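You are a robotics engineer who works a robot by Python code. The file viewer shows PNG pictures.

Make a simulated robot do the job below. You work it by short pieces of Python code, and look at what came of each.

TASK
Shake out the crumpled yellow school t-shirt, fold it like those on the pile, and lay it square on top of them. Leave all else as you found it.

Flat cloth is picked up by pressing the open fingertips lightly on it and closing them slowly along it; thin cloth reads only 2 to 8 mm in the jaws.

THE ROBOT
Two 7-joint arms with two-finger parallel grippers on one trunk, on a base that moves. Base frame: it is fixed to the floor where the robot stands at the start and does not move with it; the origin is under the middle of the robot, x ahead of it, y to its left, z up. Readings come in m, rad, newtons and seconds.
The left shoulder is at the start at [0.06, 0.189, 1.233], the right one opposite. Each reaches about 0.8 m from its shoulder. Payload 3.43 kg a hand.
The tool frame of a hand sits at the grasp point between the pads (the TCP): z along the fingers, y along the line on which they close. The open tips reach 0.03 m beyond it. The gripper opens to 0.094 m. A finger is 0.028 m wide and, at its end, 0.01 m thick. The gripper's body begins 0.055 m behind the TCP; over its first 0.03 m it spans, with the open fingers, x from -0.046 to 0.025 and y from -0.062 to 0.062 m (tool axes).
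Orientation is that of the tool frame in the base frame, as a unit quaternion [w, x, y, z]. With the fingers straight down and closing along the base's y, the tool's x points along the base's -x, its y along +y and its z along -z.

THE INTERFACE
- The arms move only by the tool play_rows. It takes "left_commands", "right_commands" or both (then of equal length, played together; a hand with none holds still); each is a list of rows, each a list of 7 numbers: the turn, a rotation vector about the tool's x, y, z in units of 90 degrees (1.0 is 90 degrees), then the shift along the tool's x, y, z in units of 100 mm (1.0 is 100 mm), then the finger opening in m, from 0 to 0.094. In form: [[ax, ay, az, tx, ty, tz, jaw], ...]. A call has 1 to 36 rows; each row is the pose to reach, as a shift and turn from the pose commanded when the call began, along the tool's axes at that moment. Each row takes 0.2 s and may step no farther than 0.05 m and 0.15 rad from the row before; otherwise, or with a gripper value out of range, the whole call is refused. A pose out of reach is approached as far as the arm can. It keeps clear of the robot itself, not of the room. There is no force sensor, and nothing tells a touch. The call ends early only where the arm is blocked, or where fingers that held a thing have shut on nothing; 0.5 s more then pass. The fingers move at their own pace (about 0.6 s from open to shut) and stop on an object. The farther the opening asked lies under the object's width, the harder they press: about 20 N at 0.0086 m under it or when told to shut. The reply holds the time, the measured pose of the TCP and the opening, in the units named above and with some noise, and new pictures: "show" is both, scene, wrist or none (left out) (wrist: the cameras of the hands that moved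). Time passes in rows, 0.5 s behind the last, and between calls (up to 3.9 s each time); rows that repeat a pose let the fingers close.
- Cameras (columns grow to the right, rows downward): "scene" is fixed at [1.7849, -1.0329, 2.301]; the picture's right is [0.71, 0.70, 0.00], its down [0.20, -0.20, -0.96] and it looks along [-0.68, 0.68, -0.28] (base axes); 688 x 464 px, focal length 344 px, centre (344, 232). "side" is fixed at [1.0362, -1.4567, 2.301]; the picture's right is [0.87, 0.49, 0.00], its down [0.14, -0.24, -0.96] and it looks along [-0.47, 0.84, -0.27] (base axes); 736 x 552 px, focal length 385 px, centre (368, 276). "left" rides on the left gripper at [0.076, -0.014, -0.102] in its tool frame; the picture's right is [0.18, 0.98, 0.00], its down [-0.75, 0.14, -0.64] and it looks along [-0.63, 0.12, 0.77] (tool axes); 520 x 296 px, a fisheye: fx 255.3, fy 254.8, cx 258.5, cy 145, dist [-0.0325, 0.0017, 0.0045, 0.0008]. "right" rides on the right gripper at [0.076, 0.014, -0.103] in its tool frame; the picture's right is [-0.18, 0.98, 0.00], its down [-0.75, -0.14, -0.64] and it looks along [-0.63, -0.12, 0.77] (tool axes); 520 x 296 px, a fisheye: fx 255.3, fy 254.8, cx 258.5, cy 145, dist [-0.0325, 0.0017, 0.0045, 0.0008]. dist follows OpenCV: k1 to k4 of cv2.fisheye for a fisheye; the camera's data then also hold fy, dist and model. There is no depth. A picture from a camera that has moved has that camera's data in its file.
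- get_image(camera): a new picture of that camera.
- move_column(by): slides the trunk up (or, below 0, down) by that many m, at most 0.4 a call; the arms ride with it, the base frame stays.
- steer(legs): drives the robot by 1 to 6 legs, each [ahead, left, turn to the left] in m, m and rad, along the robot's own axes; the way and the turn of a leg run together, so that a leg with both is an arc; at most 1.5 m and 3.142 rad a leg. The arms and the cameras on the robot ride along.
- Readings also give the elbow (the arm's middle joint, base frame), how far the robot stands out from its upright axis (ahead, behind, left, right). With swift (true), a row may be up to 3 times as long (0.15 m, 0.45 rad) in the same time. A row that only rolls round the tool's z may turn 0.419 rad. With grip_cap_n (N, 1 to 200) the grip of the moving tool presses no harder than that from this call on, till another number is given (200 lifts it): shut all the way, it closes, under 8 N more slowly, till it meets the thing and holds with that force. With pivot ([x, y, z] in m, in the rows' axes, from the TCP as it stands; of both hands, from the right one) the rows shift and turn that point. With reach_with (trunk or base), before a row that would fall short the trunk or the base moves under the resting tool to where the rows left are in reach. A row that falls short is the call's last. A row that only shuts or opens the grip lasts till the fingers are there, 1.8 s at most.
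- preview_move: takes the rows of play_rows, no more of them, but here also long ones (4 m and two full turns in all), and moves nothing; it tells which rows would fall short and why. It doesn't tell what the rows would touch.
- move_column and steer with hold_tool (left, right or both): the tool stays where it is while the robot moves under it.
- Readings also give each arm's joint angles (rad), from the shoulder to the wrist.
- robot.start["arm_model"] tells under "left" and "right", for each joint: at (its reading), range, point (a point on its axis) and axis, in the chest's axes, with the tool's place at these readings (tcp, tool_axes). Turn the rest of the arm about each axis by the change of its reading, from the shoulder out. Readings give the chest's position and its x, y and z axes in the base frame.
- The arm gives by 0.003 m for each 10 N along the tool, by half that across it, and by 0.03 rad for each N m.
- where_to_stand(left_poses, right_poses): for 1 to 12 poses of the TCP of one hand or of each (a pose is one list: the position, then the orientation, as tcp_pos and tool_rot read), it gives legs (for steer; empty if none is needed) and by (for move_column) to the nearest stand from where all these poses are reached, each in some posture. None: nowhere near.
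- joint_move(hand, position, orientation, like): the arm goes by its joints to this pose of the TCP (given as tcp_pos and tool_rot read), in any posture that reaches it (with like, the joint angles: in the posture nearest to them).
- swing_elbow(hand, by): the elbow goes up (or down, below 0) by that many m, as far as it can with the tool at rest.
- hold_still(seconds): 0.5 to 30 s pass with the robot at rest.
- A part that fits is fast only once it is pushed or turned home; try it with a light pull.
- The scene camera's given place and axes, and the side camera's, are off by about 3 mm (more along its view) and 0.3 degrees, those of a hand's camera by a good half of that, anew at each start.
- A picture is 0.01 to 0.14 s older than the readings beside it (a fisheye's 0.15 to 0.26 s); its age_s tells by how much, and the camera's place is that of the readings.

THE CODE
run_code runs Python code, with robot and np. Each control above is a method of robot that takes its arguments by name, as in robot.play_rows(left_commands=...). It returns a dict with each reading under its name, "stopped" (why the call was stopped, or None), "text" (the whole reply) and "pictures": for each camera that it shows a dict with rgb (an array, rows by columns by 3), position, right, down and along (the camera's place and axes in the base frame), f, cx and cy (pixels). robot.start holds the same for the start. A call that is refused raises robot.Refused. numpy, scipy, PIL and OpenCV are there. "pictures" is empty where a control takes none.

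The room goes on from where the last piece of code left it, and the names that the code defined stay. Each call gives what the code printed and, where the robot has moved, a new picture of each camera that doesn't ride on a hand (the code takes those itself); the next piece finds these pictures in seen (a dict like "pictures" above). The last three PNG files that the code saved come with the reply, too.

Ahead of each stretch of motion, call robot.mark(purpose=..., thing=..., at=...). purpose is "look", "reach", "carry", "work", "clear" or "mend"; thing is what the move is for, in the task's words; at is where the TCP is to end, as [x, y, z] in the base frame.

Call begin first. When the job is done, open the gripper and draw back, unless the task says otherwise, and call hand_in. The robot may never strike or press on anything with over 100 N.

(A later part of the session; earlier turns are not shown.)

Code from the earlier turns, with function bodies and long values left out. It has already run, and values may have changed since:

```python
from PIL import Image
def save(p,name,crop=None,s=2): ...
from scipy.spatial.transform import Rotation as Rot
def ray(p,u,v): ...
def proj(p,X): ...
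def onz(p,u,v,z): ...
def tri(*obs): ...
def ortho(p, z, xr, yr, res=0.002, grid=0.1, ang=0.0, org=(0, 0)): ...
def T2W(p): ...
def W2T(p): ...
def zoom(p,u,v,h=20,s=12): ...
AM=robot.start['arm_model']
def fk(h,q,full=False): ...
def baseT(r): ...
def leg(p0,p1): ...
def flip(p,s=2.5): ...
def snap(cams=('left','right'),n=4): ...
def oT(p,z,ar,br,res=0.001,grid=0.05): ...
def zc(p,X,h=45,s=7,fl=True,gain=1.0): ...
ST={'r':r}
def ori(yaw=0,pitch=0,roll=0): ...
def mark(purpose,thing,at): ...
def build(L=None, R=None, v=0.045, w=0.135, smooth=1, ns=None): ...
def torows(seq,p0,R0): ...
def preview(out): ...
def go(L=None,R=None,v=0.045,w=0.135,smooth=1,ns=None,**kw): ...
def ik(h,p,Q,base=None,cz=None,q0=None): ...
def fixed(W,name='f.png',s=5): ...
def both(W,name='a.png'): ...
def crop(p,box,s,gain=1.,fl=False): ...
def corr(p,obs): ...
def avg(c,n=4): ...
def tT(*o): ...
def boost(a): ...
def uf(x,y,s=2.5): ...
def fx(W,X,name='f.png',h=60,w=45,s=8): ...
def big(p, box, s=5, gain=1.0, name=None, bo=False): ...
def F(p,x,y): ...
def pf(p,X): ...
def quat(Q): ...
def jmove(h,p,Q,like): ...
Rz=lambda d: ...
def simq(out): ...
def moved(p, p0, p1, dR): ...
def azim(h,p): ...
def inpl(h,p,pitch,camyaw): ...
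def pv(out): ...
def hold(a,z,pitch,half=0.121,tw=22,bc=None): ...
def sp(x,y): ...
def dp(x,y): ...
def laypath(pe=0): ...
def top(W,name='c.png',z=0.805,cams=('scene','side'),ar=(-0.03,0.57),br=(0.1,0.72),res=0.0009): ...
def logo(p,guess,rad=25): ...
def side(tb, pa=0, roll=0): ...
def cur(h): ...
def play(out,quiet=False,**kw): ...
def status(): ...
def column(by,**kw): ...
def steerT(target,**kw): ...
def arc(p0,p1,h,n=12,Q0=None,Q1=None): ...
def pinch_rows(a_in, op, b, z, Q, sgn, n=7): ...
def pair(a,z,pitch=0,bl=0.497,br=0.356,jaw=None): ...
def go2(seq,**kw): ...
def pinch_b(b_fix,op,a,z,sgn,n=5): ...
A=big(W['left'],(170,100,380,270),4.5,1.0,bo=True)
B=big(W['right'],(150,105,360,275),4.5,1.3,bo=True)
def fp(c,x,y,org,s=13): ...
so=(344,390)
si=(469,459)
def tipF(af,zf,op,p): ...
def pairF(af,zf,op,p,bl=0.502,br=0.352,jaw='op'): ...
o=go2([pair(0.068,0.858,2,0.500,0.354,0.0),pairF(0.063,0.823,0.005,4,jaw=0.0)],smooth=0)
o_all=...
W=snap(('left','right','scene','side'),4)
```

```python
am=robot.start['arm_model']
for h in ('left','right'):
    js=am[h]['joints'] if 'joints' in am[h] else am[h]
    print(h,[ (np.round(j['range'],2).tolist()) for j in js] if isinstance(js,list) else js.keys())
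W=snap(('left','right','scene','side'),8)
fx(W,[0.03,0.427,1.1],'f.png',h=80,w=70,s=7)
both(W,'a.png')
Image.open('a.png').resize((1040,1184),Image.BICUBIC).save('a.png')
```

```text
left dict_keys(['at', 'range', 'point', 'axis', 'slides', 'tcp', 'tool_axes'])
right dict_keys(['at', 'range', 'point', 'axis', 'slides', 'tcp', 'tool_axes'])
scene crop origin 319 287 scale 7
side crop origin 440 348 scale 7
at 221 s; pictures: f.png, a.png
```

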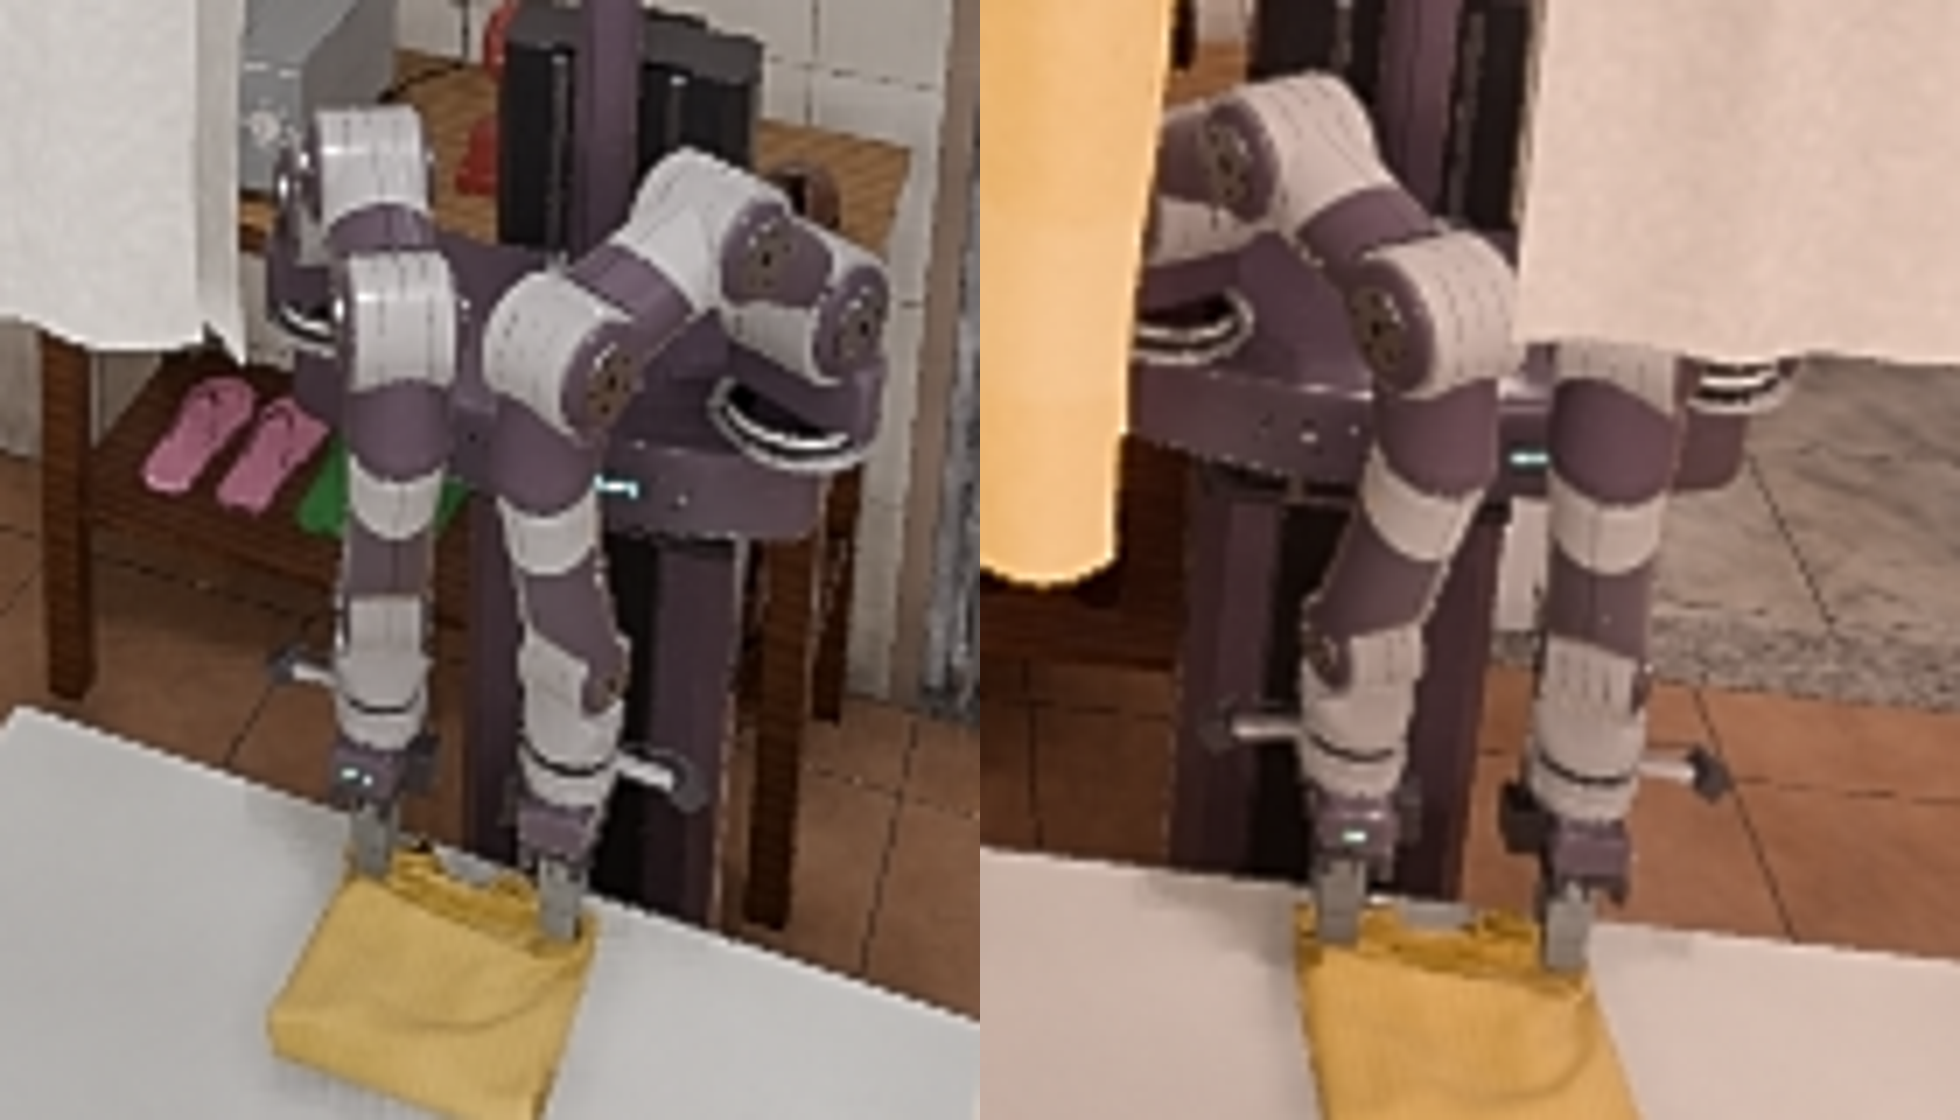

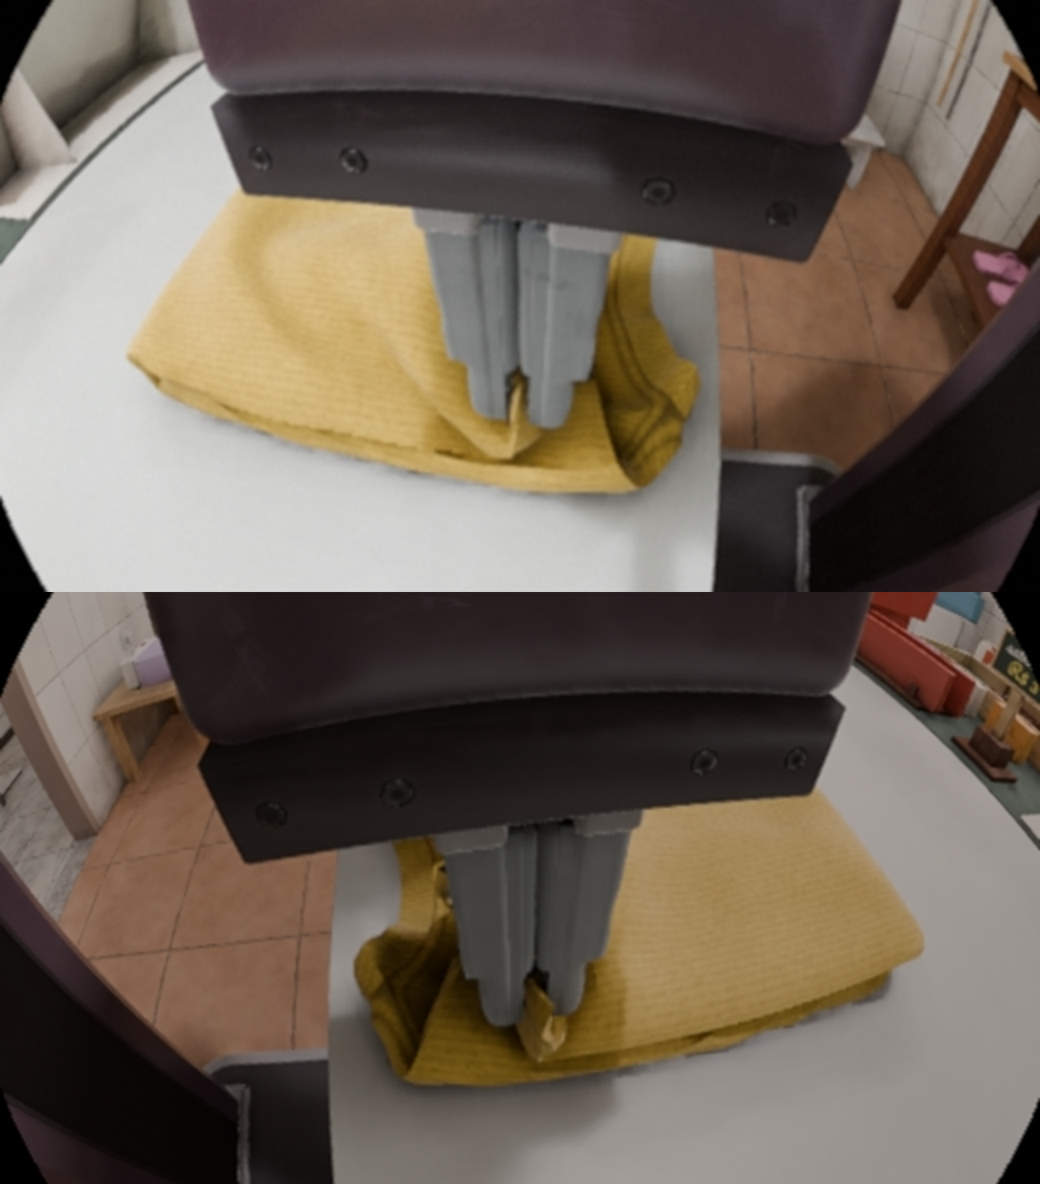

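```python
for h in ('left','right'): print(h,np.round(AM[h]['range'],2).tolist())
def pts(h,q):
    m=AM[h]; R=np.eye(3); t=np.zeros(3); out=[]
    for i in range(7):
        p=np.array(m['point'][i]); ax=np.array(m['axis'][i]); out.append(R@p+t)
        Ri=Rot.from_rotvec(ax*(q[i]-m['at'][i])).as_matrix(); t=t+R@(p-Ri@p); R=R@Ri
    return np.array(out)
r=ST['r']
PL=pts('left',r['left_joint angles']); PR=pts('right',r['right_joint angles']); print(np.round(PL,3)); print(np.round(PR,3)); print(np.round(np.linalg.norm(PL-PR,axis=1),3))
for ba in (-0.2195,-0.30,-0.33,-0.36):
  for (a,z,p) in [(0.078,0.862,0),(0.058,0.853,4),(0.035,0.83,8),(0.057,0.83,8),(0.15,1.0,0)]:
    ql,e1=ik('left',[a,0.502,z],ori(0,p,-90),base=[ba,0.4232,0]); qr,e2=ik('right',[a,0.352,z],ori(0,p,90),base=[ba,0.4232,0])
    print(ba,a,z,p,np.round(np.linalg.norm(pts('left',ql)-pts('right',qr),axis=1),3),np.round(ql,2),round(e1,4),round(e2,4))
```

```text
left [[-2.25, 2.25], [-0.31, 2.71], [-0.45, 1.66], [0.03, 2.57], [-2.86, 2.86], [-2.01, 0.96], [-3.0, 3.0]]
right [[-2.25, 2.25], [-0.31, 2.71], [-0.45, 1.66], [0.03, 2.57], [-2.86, 2.86], [-2.01, 0.96], [-3.0, 3.0]]
[[ 0.058  0.188 -0.1  ]
 [ 0.058  0.189  0.001]
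 [ 0.166  0.134  0.104]
 [ 0.307  0.062  0.067]
 [ 0.319  0.056 -0.026]
 [ 0.281  0.076 -0.205]
 [ 0.284  0.076 -0.275]]
[[ 0.058 -0.189 -0.1  ]
 [ 0.058 -0.189  0.   ]
 [ 0.171 -0.13   0.095]
 [ 0.312 -0.055  0.065]
 [ 0.322 -0.05  -0.028]
 [ 0.279 -0.073 -0.205]
 [ 0.282 -0.072 -0.275]]
[0.378 0.378 0.264 0.118 0.107 0.148 0.148]
-0.2195 0.078 0.862 0 [0.378 0.378 0.27  0.131 0.117 0.15  0.15 ] [-0.44  0.87  0.69  1.79 -0.   -0.2  -1.13] 0.0 0.0
-0.2195 0.058 0.853 4 [0.378 0.378 0.254 0.099 0.093 0.15  0.15 ] [-0.5   0.87  0.77  1.81  0.09 -0.37 -1.16] 0.0 0.0
-0.2195 0.035 0.83 8 [0.378 0.378 0.226 0.055 0.061 0.15  0.15 ] [-0.59  0.96  0.82  1.79  0.15 -0.55 -1.11] 0.0 0.0
-0.2195 0.057 0.83 8 [0.378 0.378 0.239 0.08  0.079 0.15  0.15 ] [-0.53  0.96  0.78  1.77  0.15 -0.49 -1.17] 0.0 0.0
-0.2195 0.15 1.0 0 [0.378 0.378 0.32  0.214 0.178 0.15  0.15 ] [-0.34  0.53  0.48  1.91  0.    0.22 -1.23] 0.0 0.0
-0.3 0.078 0.862 0 [0.378 0.378 0.289 0.179 0.154 0.15  0.15 ] [-0.33  0.94  0.58  1.58  0.02  0.04 -1.25] 0.0 0.0
-0.3 0.058 0.853 4 [0.378 0.378 0.279 0.159 0.138 0.15  0.15 ] [-0.37  0.94  0.62  1.66  0.18 -0.14 -1.37] 0.0 0.0
-0.3 0.035 0.83 8 [0.378 0.378 0.263 0.132 0.118 0.15  0.15 ] [-0.42  0.99  0.69  1.67  0.17 -0.33 -1.32] 0.0 0.0
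-0.3 0.057 0.83 8 [0.378 0.378 0.27  0.147 0.13  0.15  0.15 ] [-0.39  1.01  0.65  1.62  0.2  -0.27 -1.38] 0.0 0.0
-0.3 0.15 1.0 0 [0.378 0.378 0.321 0.233 0.194 0.15  0.15 ] [-0.28  0.68  0.41  1.61  0.    0.44 -1.3 ] 0.0 0.0
-0.33 0.078 0.862 0 [0.378 0.378 0.293 0.192 0.164 0.15  0.15 ] [-0.31  1.    0.51  1.51  0.01  0.13 -1.27] 0.0 0.0
-0.33 0.058 0.853 4 [0.378 0.378 0.282 0.171 0.148 0.15  0.15 ] [-0.34  1.04  0.44  1.67  0.29 -0.08 -1.52] 0.0 0.0
-0.33 0.035 0.83 8 [0.378 0.378 0.272 0.151 0.133 0.15  0.15 ] [-0.38  1.02  0.63  1.61  0.21 -0.25 -1.4 ] 0.0 0.0
-0.33 0.057 0.83 8 [0.378 0.378 0.277 0.164 0.143 0.15  0.15 ] [-0.36  1.04  0.59  1.56  0.27 -0.18 -1.48] 0.0 0.0
-0.33 0.15 1.0 0 [0.378 0.378 0.32  0.237 0.198 0.15  0.15 ] [-0.26  0.75  0.38  1.49  0.    0.53 -1.32] 0.0 0.0
-0.36 0.078 0.862 0 [0.378 0.378 0.297 0.203 0.173 0.15  0.15 ] [-0.28  1.05  0.45  1.42  0.    0.22 -1.29] 0.0 0.0
-0.36 0.058 0.853 4 [0.378 0.378 0.294 0.19  0.162 0.15  0.15 ] [-0.31  0.94  0.68  1.37 -0.25  0.08 -1.01] 0.0 0.0
-0.36 0.035 0.83 8 [0.378 0.378 0.279 0.169 0.146 0.15  0.15 ] [-0.35  1.06  0.57  1.54  0.29 -0.16 -1.52] 0.0 0.0
-0.36 0.057 0.83 8 [0.378 0.378 0.282 0.176 0.152 0.15  0.15 ] [-0.32  1.14  0.41  1.57  0.38 -0.12 -1.62] 0.0 0.0
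-0.36 0.15 1.0 0 [0.378 0.378 0.318 0.24  0.202 0.15  0.15 ] [-0.24  0.83  0.33  1.36  0.    0.61 -1.33] 0.0 0.0
at 221 s; pictures: none, as the robot has not moved
```

```python
def Qin(h,p,pitch,base,roll=None):
    # tilt by 'pitch' within the arm's vertical plane, jaws along a
    s=1 if h=='left' else -1
    sh=np.array([base[0]+0.062,base[1]+s*0.189]); d=np.array(p[:2])-sh; az=np.arctan2(d[1],d[0])
    ax=np.array([-np.sin(az),np.cos(az),0])
    return Rot.from_rotvec(-ax*np.radians(pitch))*ori(0,0,(-90*s if roll is None else roll))
for ba in (-0.29,-0.305,-0.32):
  B=[ba,0.4232,0]
  for (a,z,p) in [(0.071,0.857,2),(0.058,0.853,4),(0.035,0.83,8),(0.057,0.83,8),(0.15,1.0,0)]:
    pl,pr=[a,0.502,z],[a,0.352,z]
    ql,e1=ik('left',pl,Qin('left',pl,p,B),base=B); qr,e2=ik('right',pr,Qin('right',pr,p,B),base=B)
    print(ba,a,z,p,np.round(np.linalg.norm(pts('left',ql)-pts('right',qr),axis=1),3),np.round(ql,2),round(e1,4),round(e2,4))
```

```text
-0.29 0.071 0.857 2 [0.378 0.378 0.285 0.171 0.149 0.155 0.153] [-0.35  0.93  0.62  1.64 -0.01 -0.07 -1.21] 0.0 0.0
-0.29 0.058 0.853 4 [0.378 0.378 0.282 0.164 0.146 0.161 0.157] [-0.37  0.91  0.66  1.67 -0.   -0.17 -1.2 ] 0.0 0.0
-0.29 0.035 0.83 8 [0.378 0.378 0.271 0.148 0.138 0.173 0.165] [-0.4   0.97  0.72  1.68 -0.   -0.37 -1.17] 0.0 0.0
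-0.29 0.057 0.83 8 [0.378 0.378 0.277 0.161 0.147 0.171 0.164] [-0.37  0.99  0.68  1.64 -0.   -0.31 -1.2 ] 0.0 0.0
-0.29 0.15 1.0 0 [0.378 0.378 0.32  0.231 0.192 0.15  0.15 ] [-0.28  0.65  0.43  1.65  0.    0.41 -1.29] 0.0 0.0
-0.305 0.071 0.857 2 [0.378 0.378 0.288 0.179 0.155 0.155 0.153] [-0.34  0.94  0.6   1.59 -0.03 -0.03 -1.21] 0.0 0.0
-0.305 0.058 0.853 4 [0.378 0.378 0.285 0.172 0.152 0.16  0.157] [-0.35  0.93  0.63  1.64 -0.01 -0.13 -1.21] 0.0 0.0
-0.305 0.035 0.83 8 [0.378 0.378 0.275 0.157 0.144 0.172 0.164] [-0.38  0.98  0.7   1.65 -0.   -0.33 -1.19] 0.0 0.0
-0.305 0.057 0.83 8 [0.378 0.378 0.281 0.17  0.153 0.17  0.163] [-0.35  1.    0.66  1.61 -0.   -0.26 -1.22] 0.0 0.0
-0.305 0.15 1.0 0 [0.378 0.378 0.32  0.233 0.195 0.15  0.15 ] [-0.27  0.69  0.4   1.6   0.    0.45 -1.3 ] 0.0 0.0
-0.32 0.071 0.857 2 [0.378 0.378 0.291 0.186 0.16  0.155 0.153] [-0.32  0.97  0.57  1.56  0.04  0.02 -1.29] 0.0 0.0
-0.32 0.058 0.853 4 [0.378 0.378 0.288 0.179 0.157 0.16  0.156] [-0.33  0.95  0.6   1.6  -0.01 -0.08 -1.23] 0.0 0.0
-0.32 0.035 0.83 8 [0.378 0.378 0.279 0.166 0.15  0.171 0.164] [-0.36  1.    0.67  1.62 -0.   -0.28 -1.21] 0.0 0.0
-0.32 0.057 0.83 8 [0.378 0.378 0.284 0.177 0.159 0.169 0.163] [-0.34  1.02  0.63  1.57 -0.   -0.21 -1.23] 0.0 0.0
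-0.32 0.15 1.0 0 [0.378 0.378 0.32  0.236 0.197 0.15  0.15 ] [-0.26  0.72  0.4   1.53  0.    0.5  -1.31] 0.0 0.0
at 221 s; pictures: none, as the robot has not moved
```

```python
mark('mend','room for the elbows while holding the t-shirt hem',[0.072,0.501,0.857])
r=steerT([-0.292,0.4232,0.0],hold_tool='both')
print(r['text'][-200:])
B=baseT(ST['r'])
def pairI(af,zf,op,p,bl=0.502,br=0.352,jaw='op'):
    # af,zf: inner tip edge of the far finger; tilt p in each arm's plane; b = place of the fingertips
    out=[]
    for h,b in (('left',bl),('right',br)):
        Q=Qin(h,[af-op/2,b,zf],p,B); zA=Q.apply([0,0,1]); yA=Q.apply([0,1,0]); yA=yA*np.sign(yA[0])
        P=np.array([af,b,zf])-0.03*zA-op/2*yA
        out.append((P,Q,op if jaw=='op' else jaw))
    return tuple(out)
if not r['stopped']:
    mark('work','t-shirt, half fold hem to collar',[0.058,0.502,0.853])
    o=go2([pairI(0.068,0.825,0.005,3,jaw=0.0),pairI(0.063,0.823,0.005,4,jaw=0.0)],smooth=0)
    t=pv(o); print(t[-200:])
    if 'every row is in reach' in t: r=play(o)
W=snap(('left','right','scene','side'),4)
top(W,'c.png',z=0.803,cams=('left','right'),ar=(-0.03,0.30),br=(0.29,0.57),res=0.0004)
top(W,'d.png',z=0.81,ar=(-0.03,0.35),br=(0.27,0.6),res=0.0005)
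```

```text
t 223.3 stopped None base [-0.2916  0.4235 -0.0027] chest z 1.268
  left [0.0715 0.5009 0.8566] cmd None z [ 0.03  0.   -1.  ] y [1.   0.01 0.03] w 0.0052 q [-0.37  0.96  0.55  1.67  0.2  -0.07 -1.4 ]
  right [0.07   0.3528 0.8558] cmd None z [ 0.03  0.   -1.  ] y [-1.    0.01 -0.03] w 0.0048 q [-0.38  1.    0.48  1.71  0.11 -0.08 -1.29]
y, heading: [0.7428, 0.524, -1.214]
stands out: [0.42, 0.25, 0.27, 0.27]
chest position: [0.7447, 0.5213, 1.268]
chest axes: [[0.3539, -0.9353, -0.0024], [0.9353, 0.3539, 0.0], [0.0009, -0.0022, 1.0]]
every row is in reach
t 224.1 stopped None base [-0.2916  0.4235 -0.0027] chest z 1.2681
  left [0.0584 0.5024 0.853 ] cmd [0.0585 0.5027 0.8528] z [ 0.06 -0.03 -1.  ] y [1.   0.   0.06] w 0.0052 q [-0.37  0.9   0.68  1.64 -0.02 -0.15 -1.19]
  right [0.0584 0.3515 0.8526] cmd [0.0586 0.3512 0.8528] z [ 0.06  0.03 -1.  ] y [-1.    0.   -0.06] w 0.0048 q [-0.38  0.98  0.54  1.74  0.   -0.18 -1.19]
at 224 s; pictures: scene, side, c.png, d.png
```

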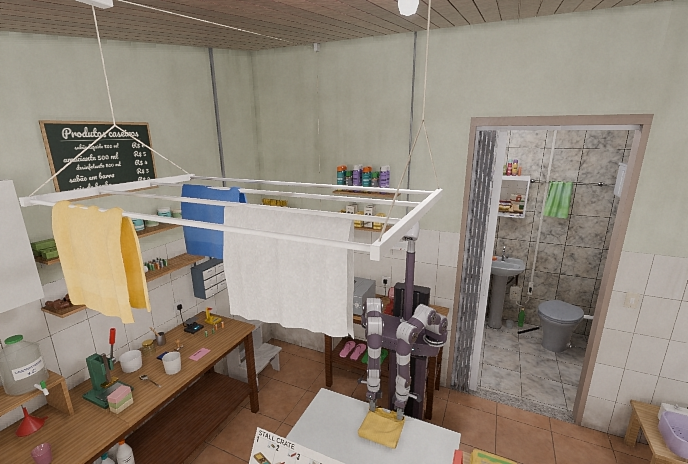

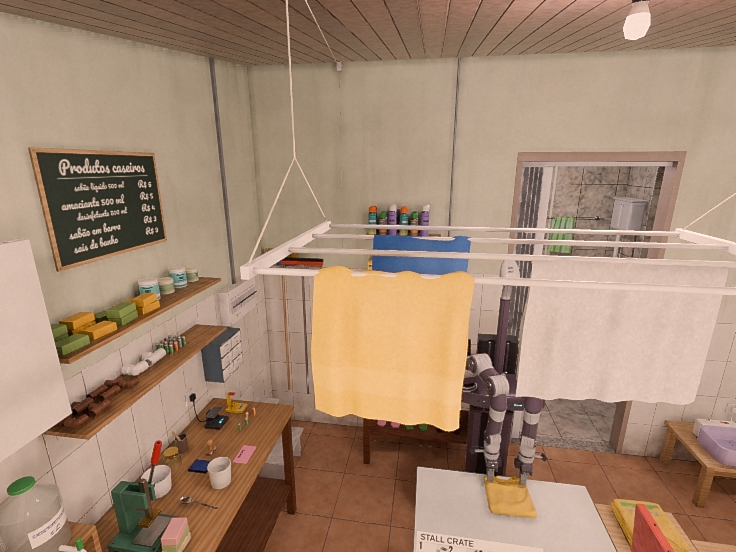

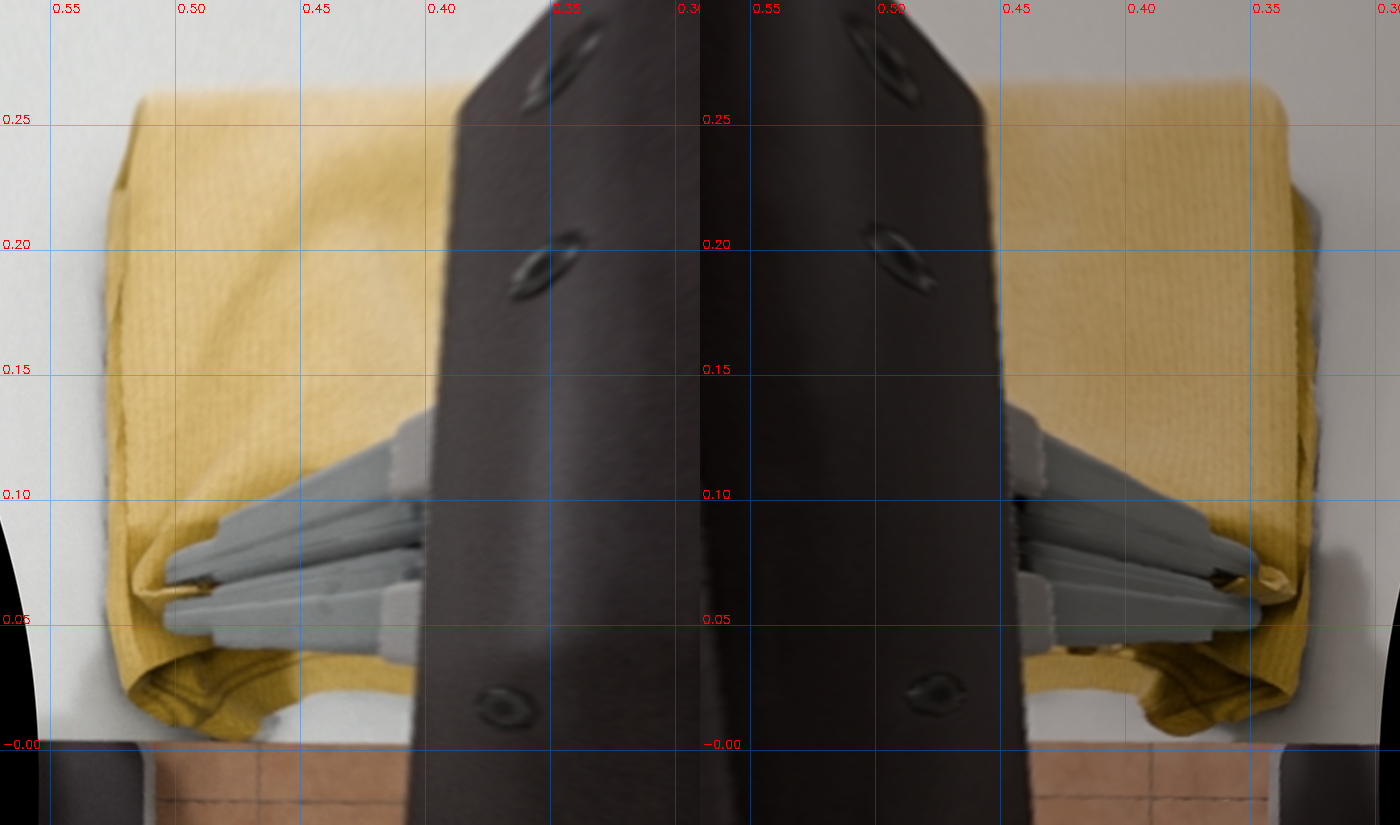

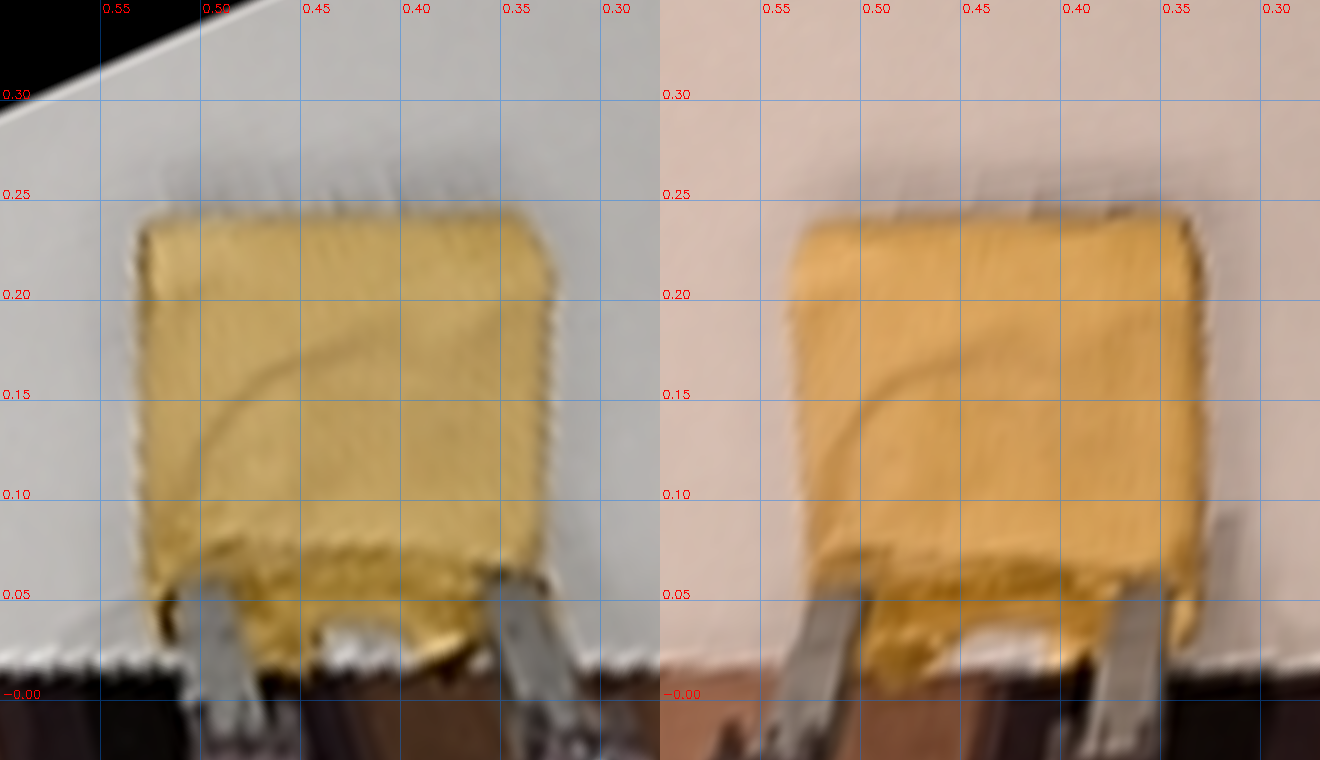

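```python
mark('work','t-shirt, hem level with the shoulders',[0.041,0.503,0.855])
kw=dict(bl=0.503,br=0.351,jaw=0.0)
o=go2([pairI(0.066,0.850,0.005,4,**kw),pairI(0.061,0.874,0.005,4,**kw),pairI(0.052,0.872,0.005,4,**kw),pairI(0.048,0.850,0.005,5,**kw),pairI(0.047,0.826,0.005,5,**kw)],smooth=0)
t=pv(o); print(t[-200:])
ql,_=ik('left',*o['left'][-1][:2]); qr,_=ik('right',*o['right'][-1][:2]); print(np.round(np.linalg.norm(pts('left',ql)-pts('right',qr),axis=1),3))
if 'every row is in reach' in t: r=play(o)
W=snap(('left','right','scene','side'),4)
top(W,'c.png',z=0.803,cams=('left','right'),ar=(-0.03,0.30),br=(0.29,0.57),res=0.0004)
top(W,'d.png',z=0.81,ar=(-0.03,0.35),br=(0.27,0.6),res=0.0005)
A=big(W['left'],(170,100,380,270),4.5,1.0,bo=True); Bm=big(W['right'],(150,105,360,275),4.5,1.3,bo=True)
Image.fromarray(np.hstack([A,Bm])).save('a.png')
```

```text
every row is in reach
[0.378 0.378 0.282 0.161 0.145 0.168 0.163]
t 225.5 stopped None base [-0.2916  0.4235 -0.0027] chest z 1.2681
  left [0.0414 0.5038 0.856 ] cmd [0.0421 0.504  0.8557] z [ 0.08 -0.03 -1.  ] y [1.   0.   0.08] w 0.0052 q [-0.39  0.86  0.73  1.69  0.   -0.23 -1.19]
  right [0.0413 0.3501 0.8559] cmd [0.0421 0.35   0.8557] z [ 0.08  0.03 -1.  ] y [-1.    0.   -0.08] w 0.0048 q [-0.4   0.94  0.59  1.78 -0.   -0.26 -1.17]
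at 226 s; pictures: scene, side, c.png, d.png, a.png
```

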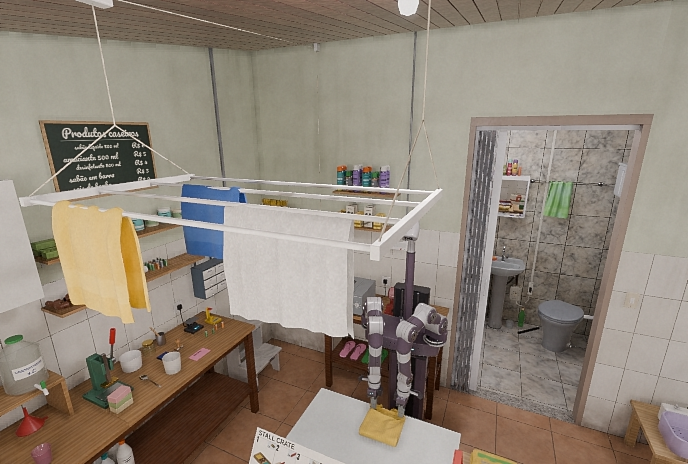

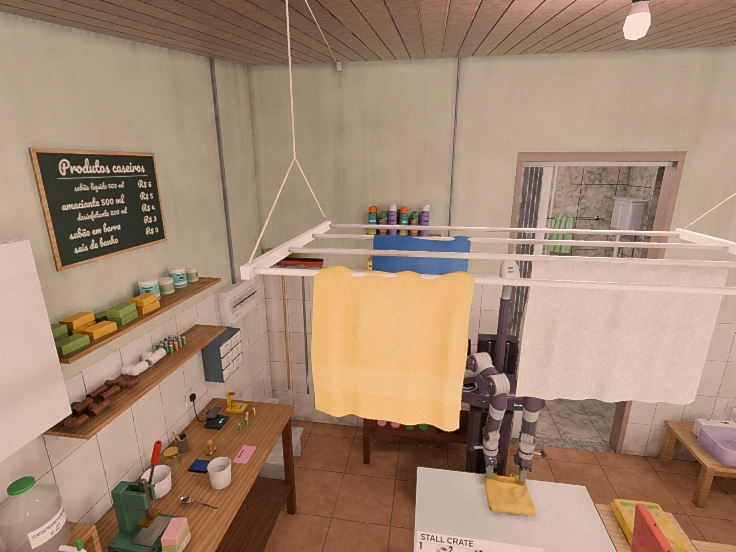

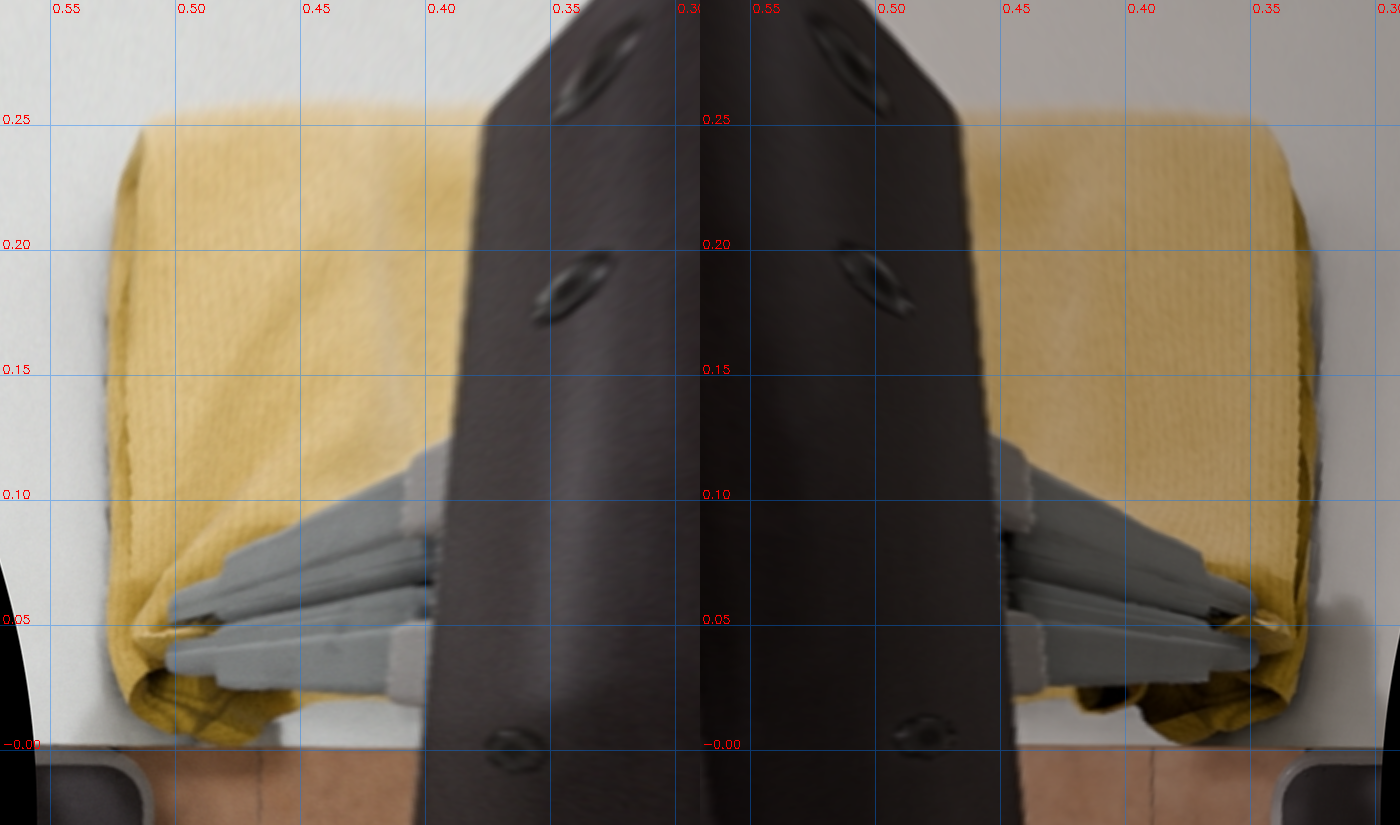

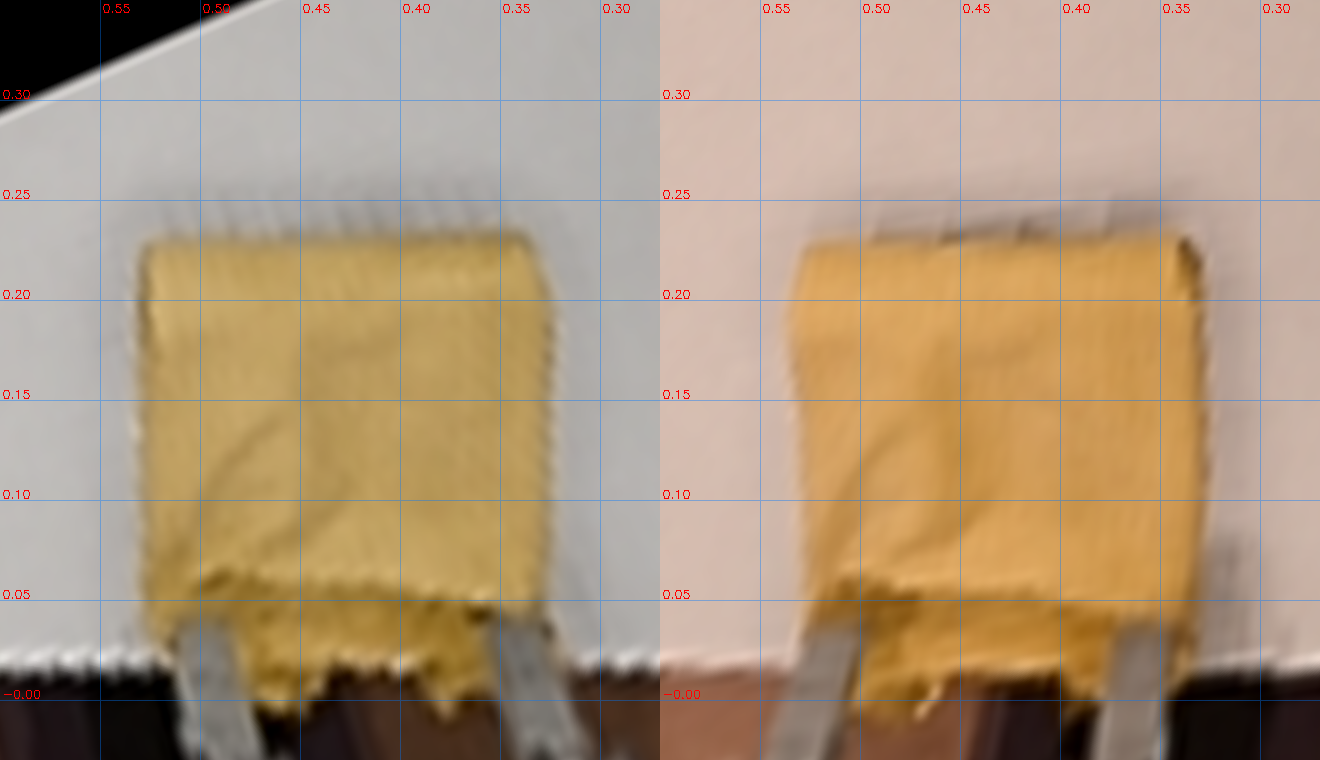

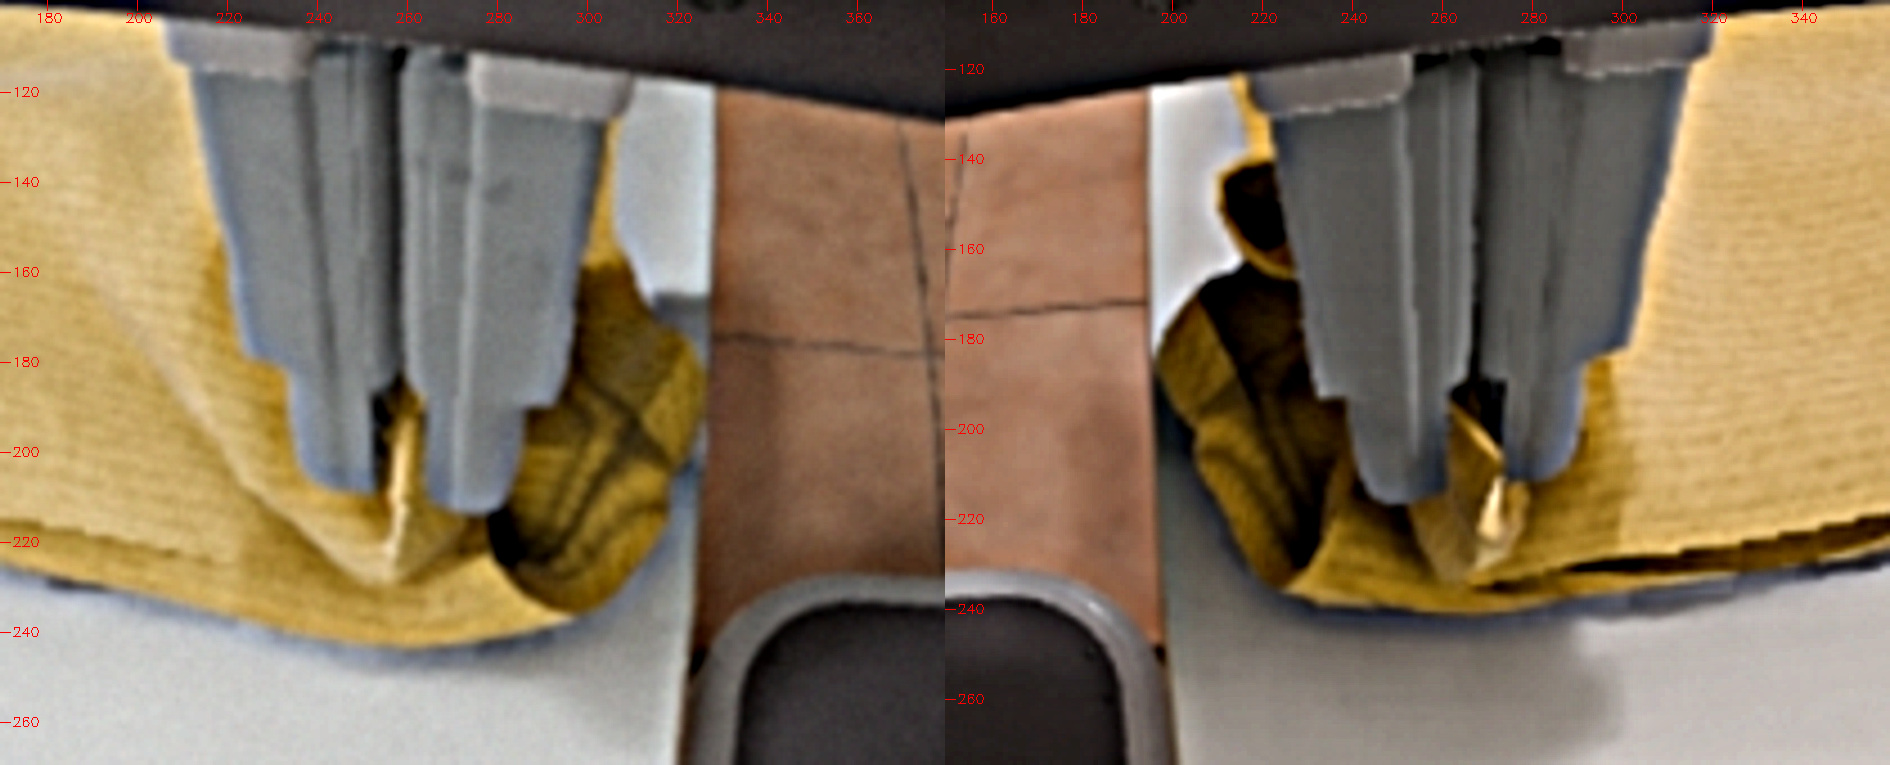

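```python
mark('reach','collar end of the folded t-shirt, all layers',[0.026,0.506,0.829])
kw=dict(bl=0.505,br=0.349)
o=go2([pairI(0.045,0.826,0.018,6,bl=0.503,br=0.351),pairI(0.044,0.826,0.033,7,**kw),pairI(0.044,0.824,0.047,8,**kw),pairI(0.045,0.815,0.047,8,**kw),pairI(0.050,0.809,0.047,8,**kw),pairI(0.053,0.803,0.047,8,**kw)],smooth=0)
t=pv(o); print(t[-200:]); print([np.round(x[0],4) for x in o['left']])
for i in (2,3,5):
    ql,_=ik('left',*o['left'][i][:2]); qr,_=ik('right',*o['right'][i][:2]); print(np.round(np.linalg.norm(pts('left',ql)-pts('right',qr),axis=1),3))
```

```text
every row is in reach
[array([0.0331, 0.5042, 0.855 ]), array([0.0242, 0.5064, 0.8539]), array([0.0169, 0.5066, 0.8507]), array([0.0179, 0.5066, 0.8417]), array([0.0228, 0.5065, 0.8357]), array([0.0258, 0.5065, 0.8297])]
[0.378 0.378 0.277 0.149 0.141 0.182 0.174]
[0.378 0.378 0.274 0.149 0.141 0.182 0.174]
[0.378 0.378 0.274 0.153 0.144 0.182 0.174]
at 226 s; pictures: scene, side
```

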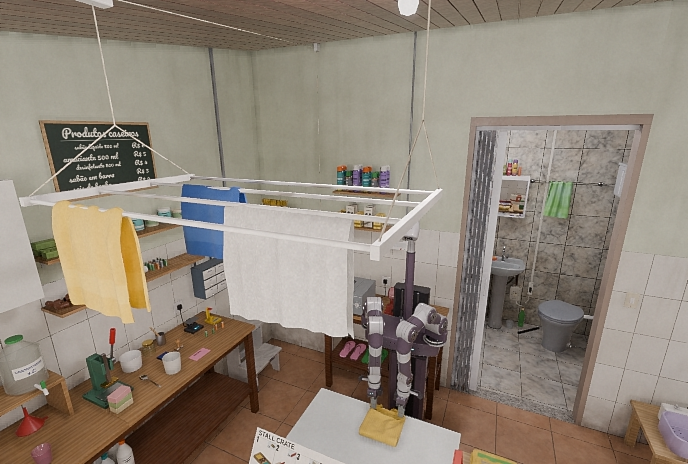

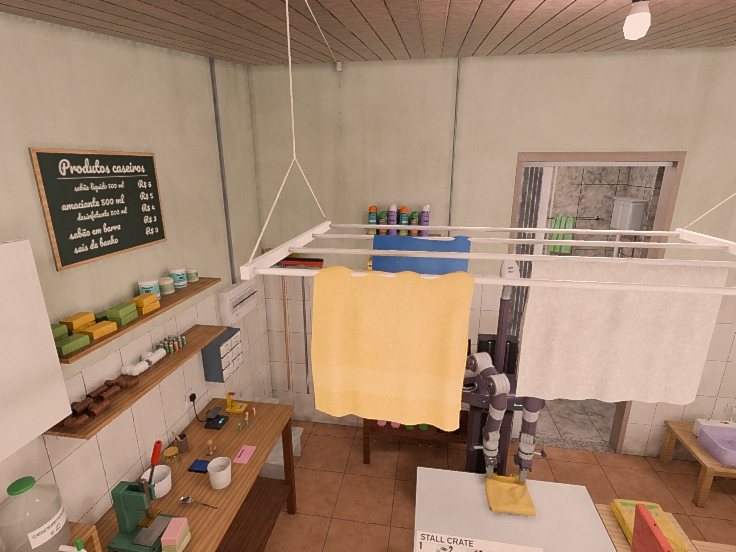

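```python
o1={h:s[:4] for h,s in o.items()}
r=play(o1)
W=snap(('left','right','scene','side'),4)
top(W,'c.png',z=0.801,cams=('left','right'),ar=(-0.03,0.12),br=(0.29,0.57),res=0.0003)
top(W,'d.png',z=0.81,ar=(-0.03,0.35),br=(0.27,0.6),res=0.0005)
A=big(W['left'],(160,100,370,270),4.5,1.0,bo=True); Bm=big(W['right'],(160,105,370,275),4.5,1.3,bo=True)
Image.fromarray(np.hstack([A,Bm])).save('a.png')
```

```text
t 226.7 stopped None base [-0.2916  0.4235 -0.0027] chest z 1.2681
  left [0.0177 0.5067 0.8419] cmd [0.0179 0.5066 0.8417] z [ 0.13 -0.06 -0.99] y [0.99 0.   0.13] w 0.0468 q [-0.41  0.88  0.81  1.71  0.   -0.4  -1.17]
  right [0.0183 0.3475 0.8415] cmd [0.0179 0.3474 0.8417] z [ 0.13  0.06 -0.99] y [-0.99  0.   -0.13] w 0.0468 q [-0.42  0.96  0.67  1.8   0.   -0.43 -1.15]
at 227 s; pictures: scene, side, c.png, d.png, a.png
```

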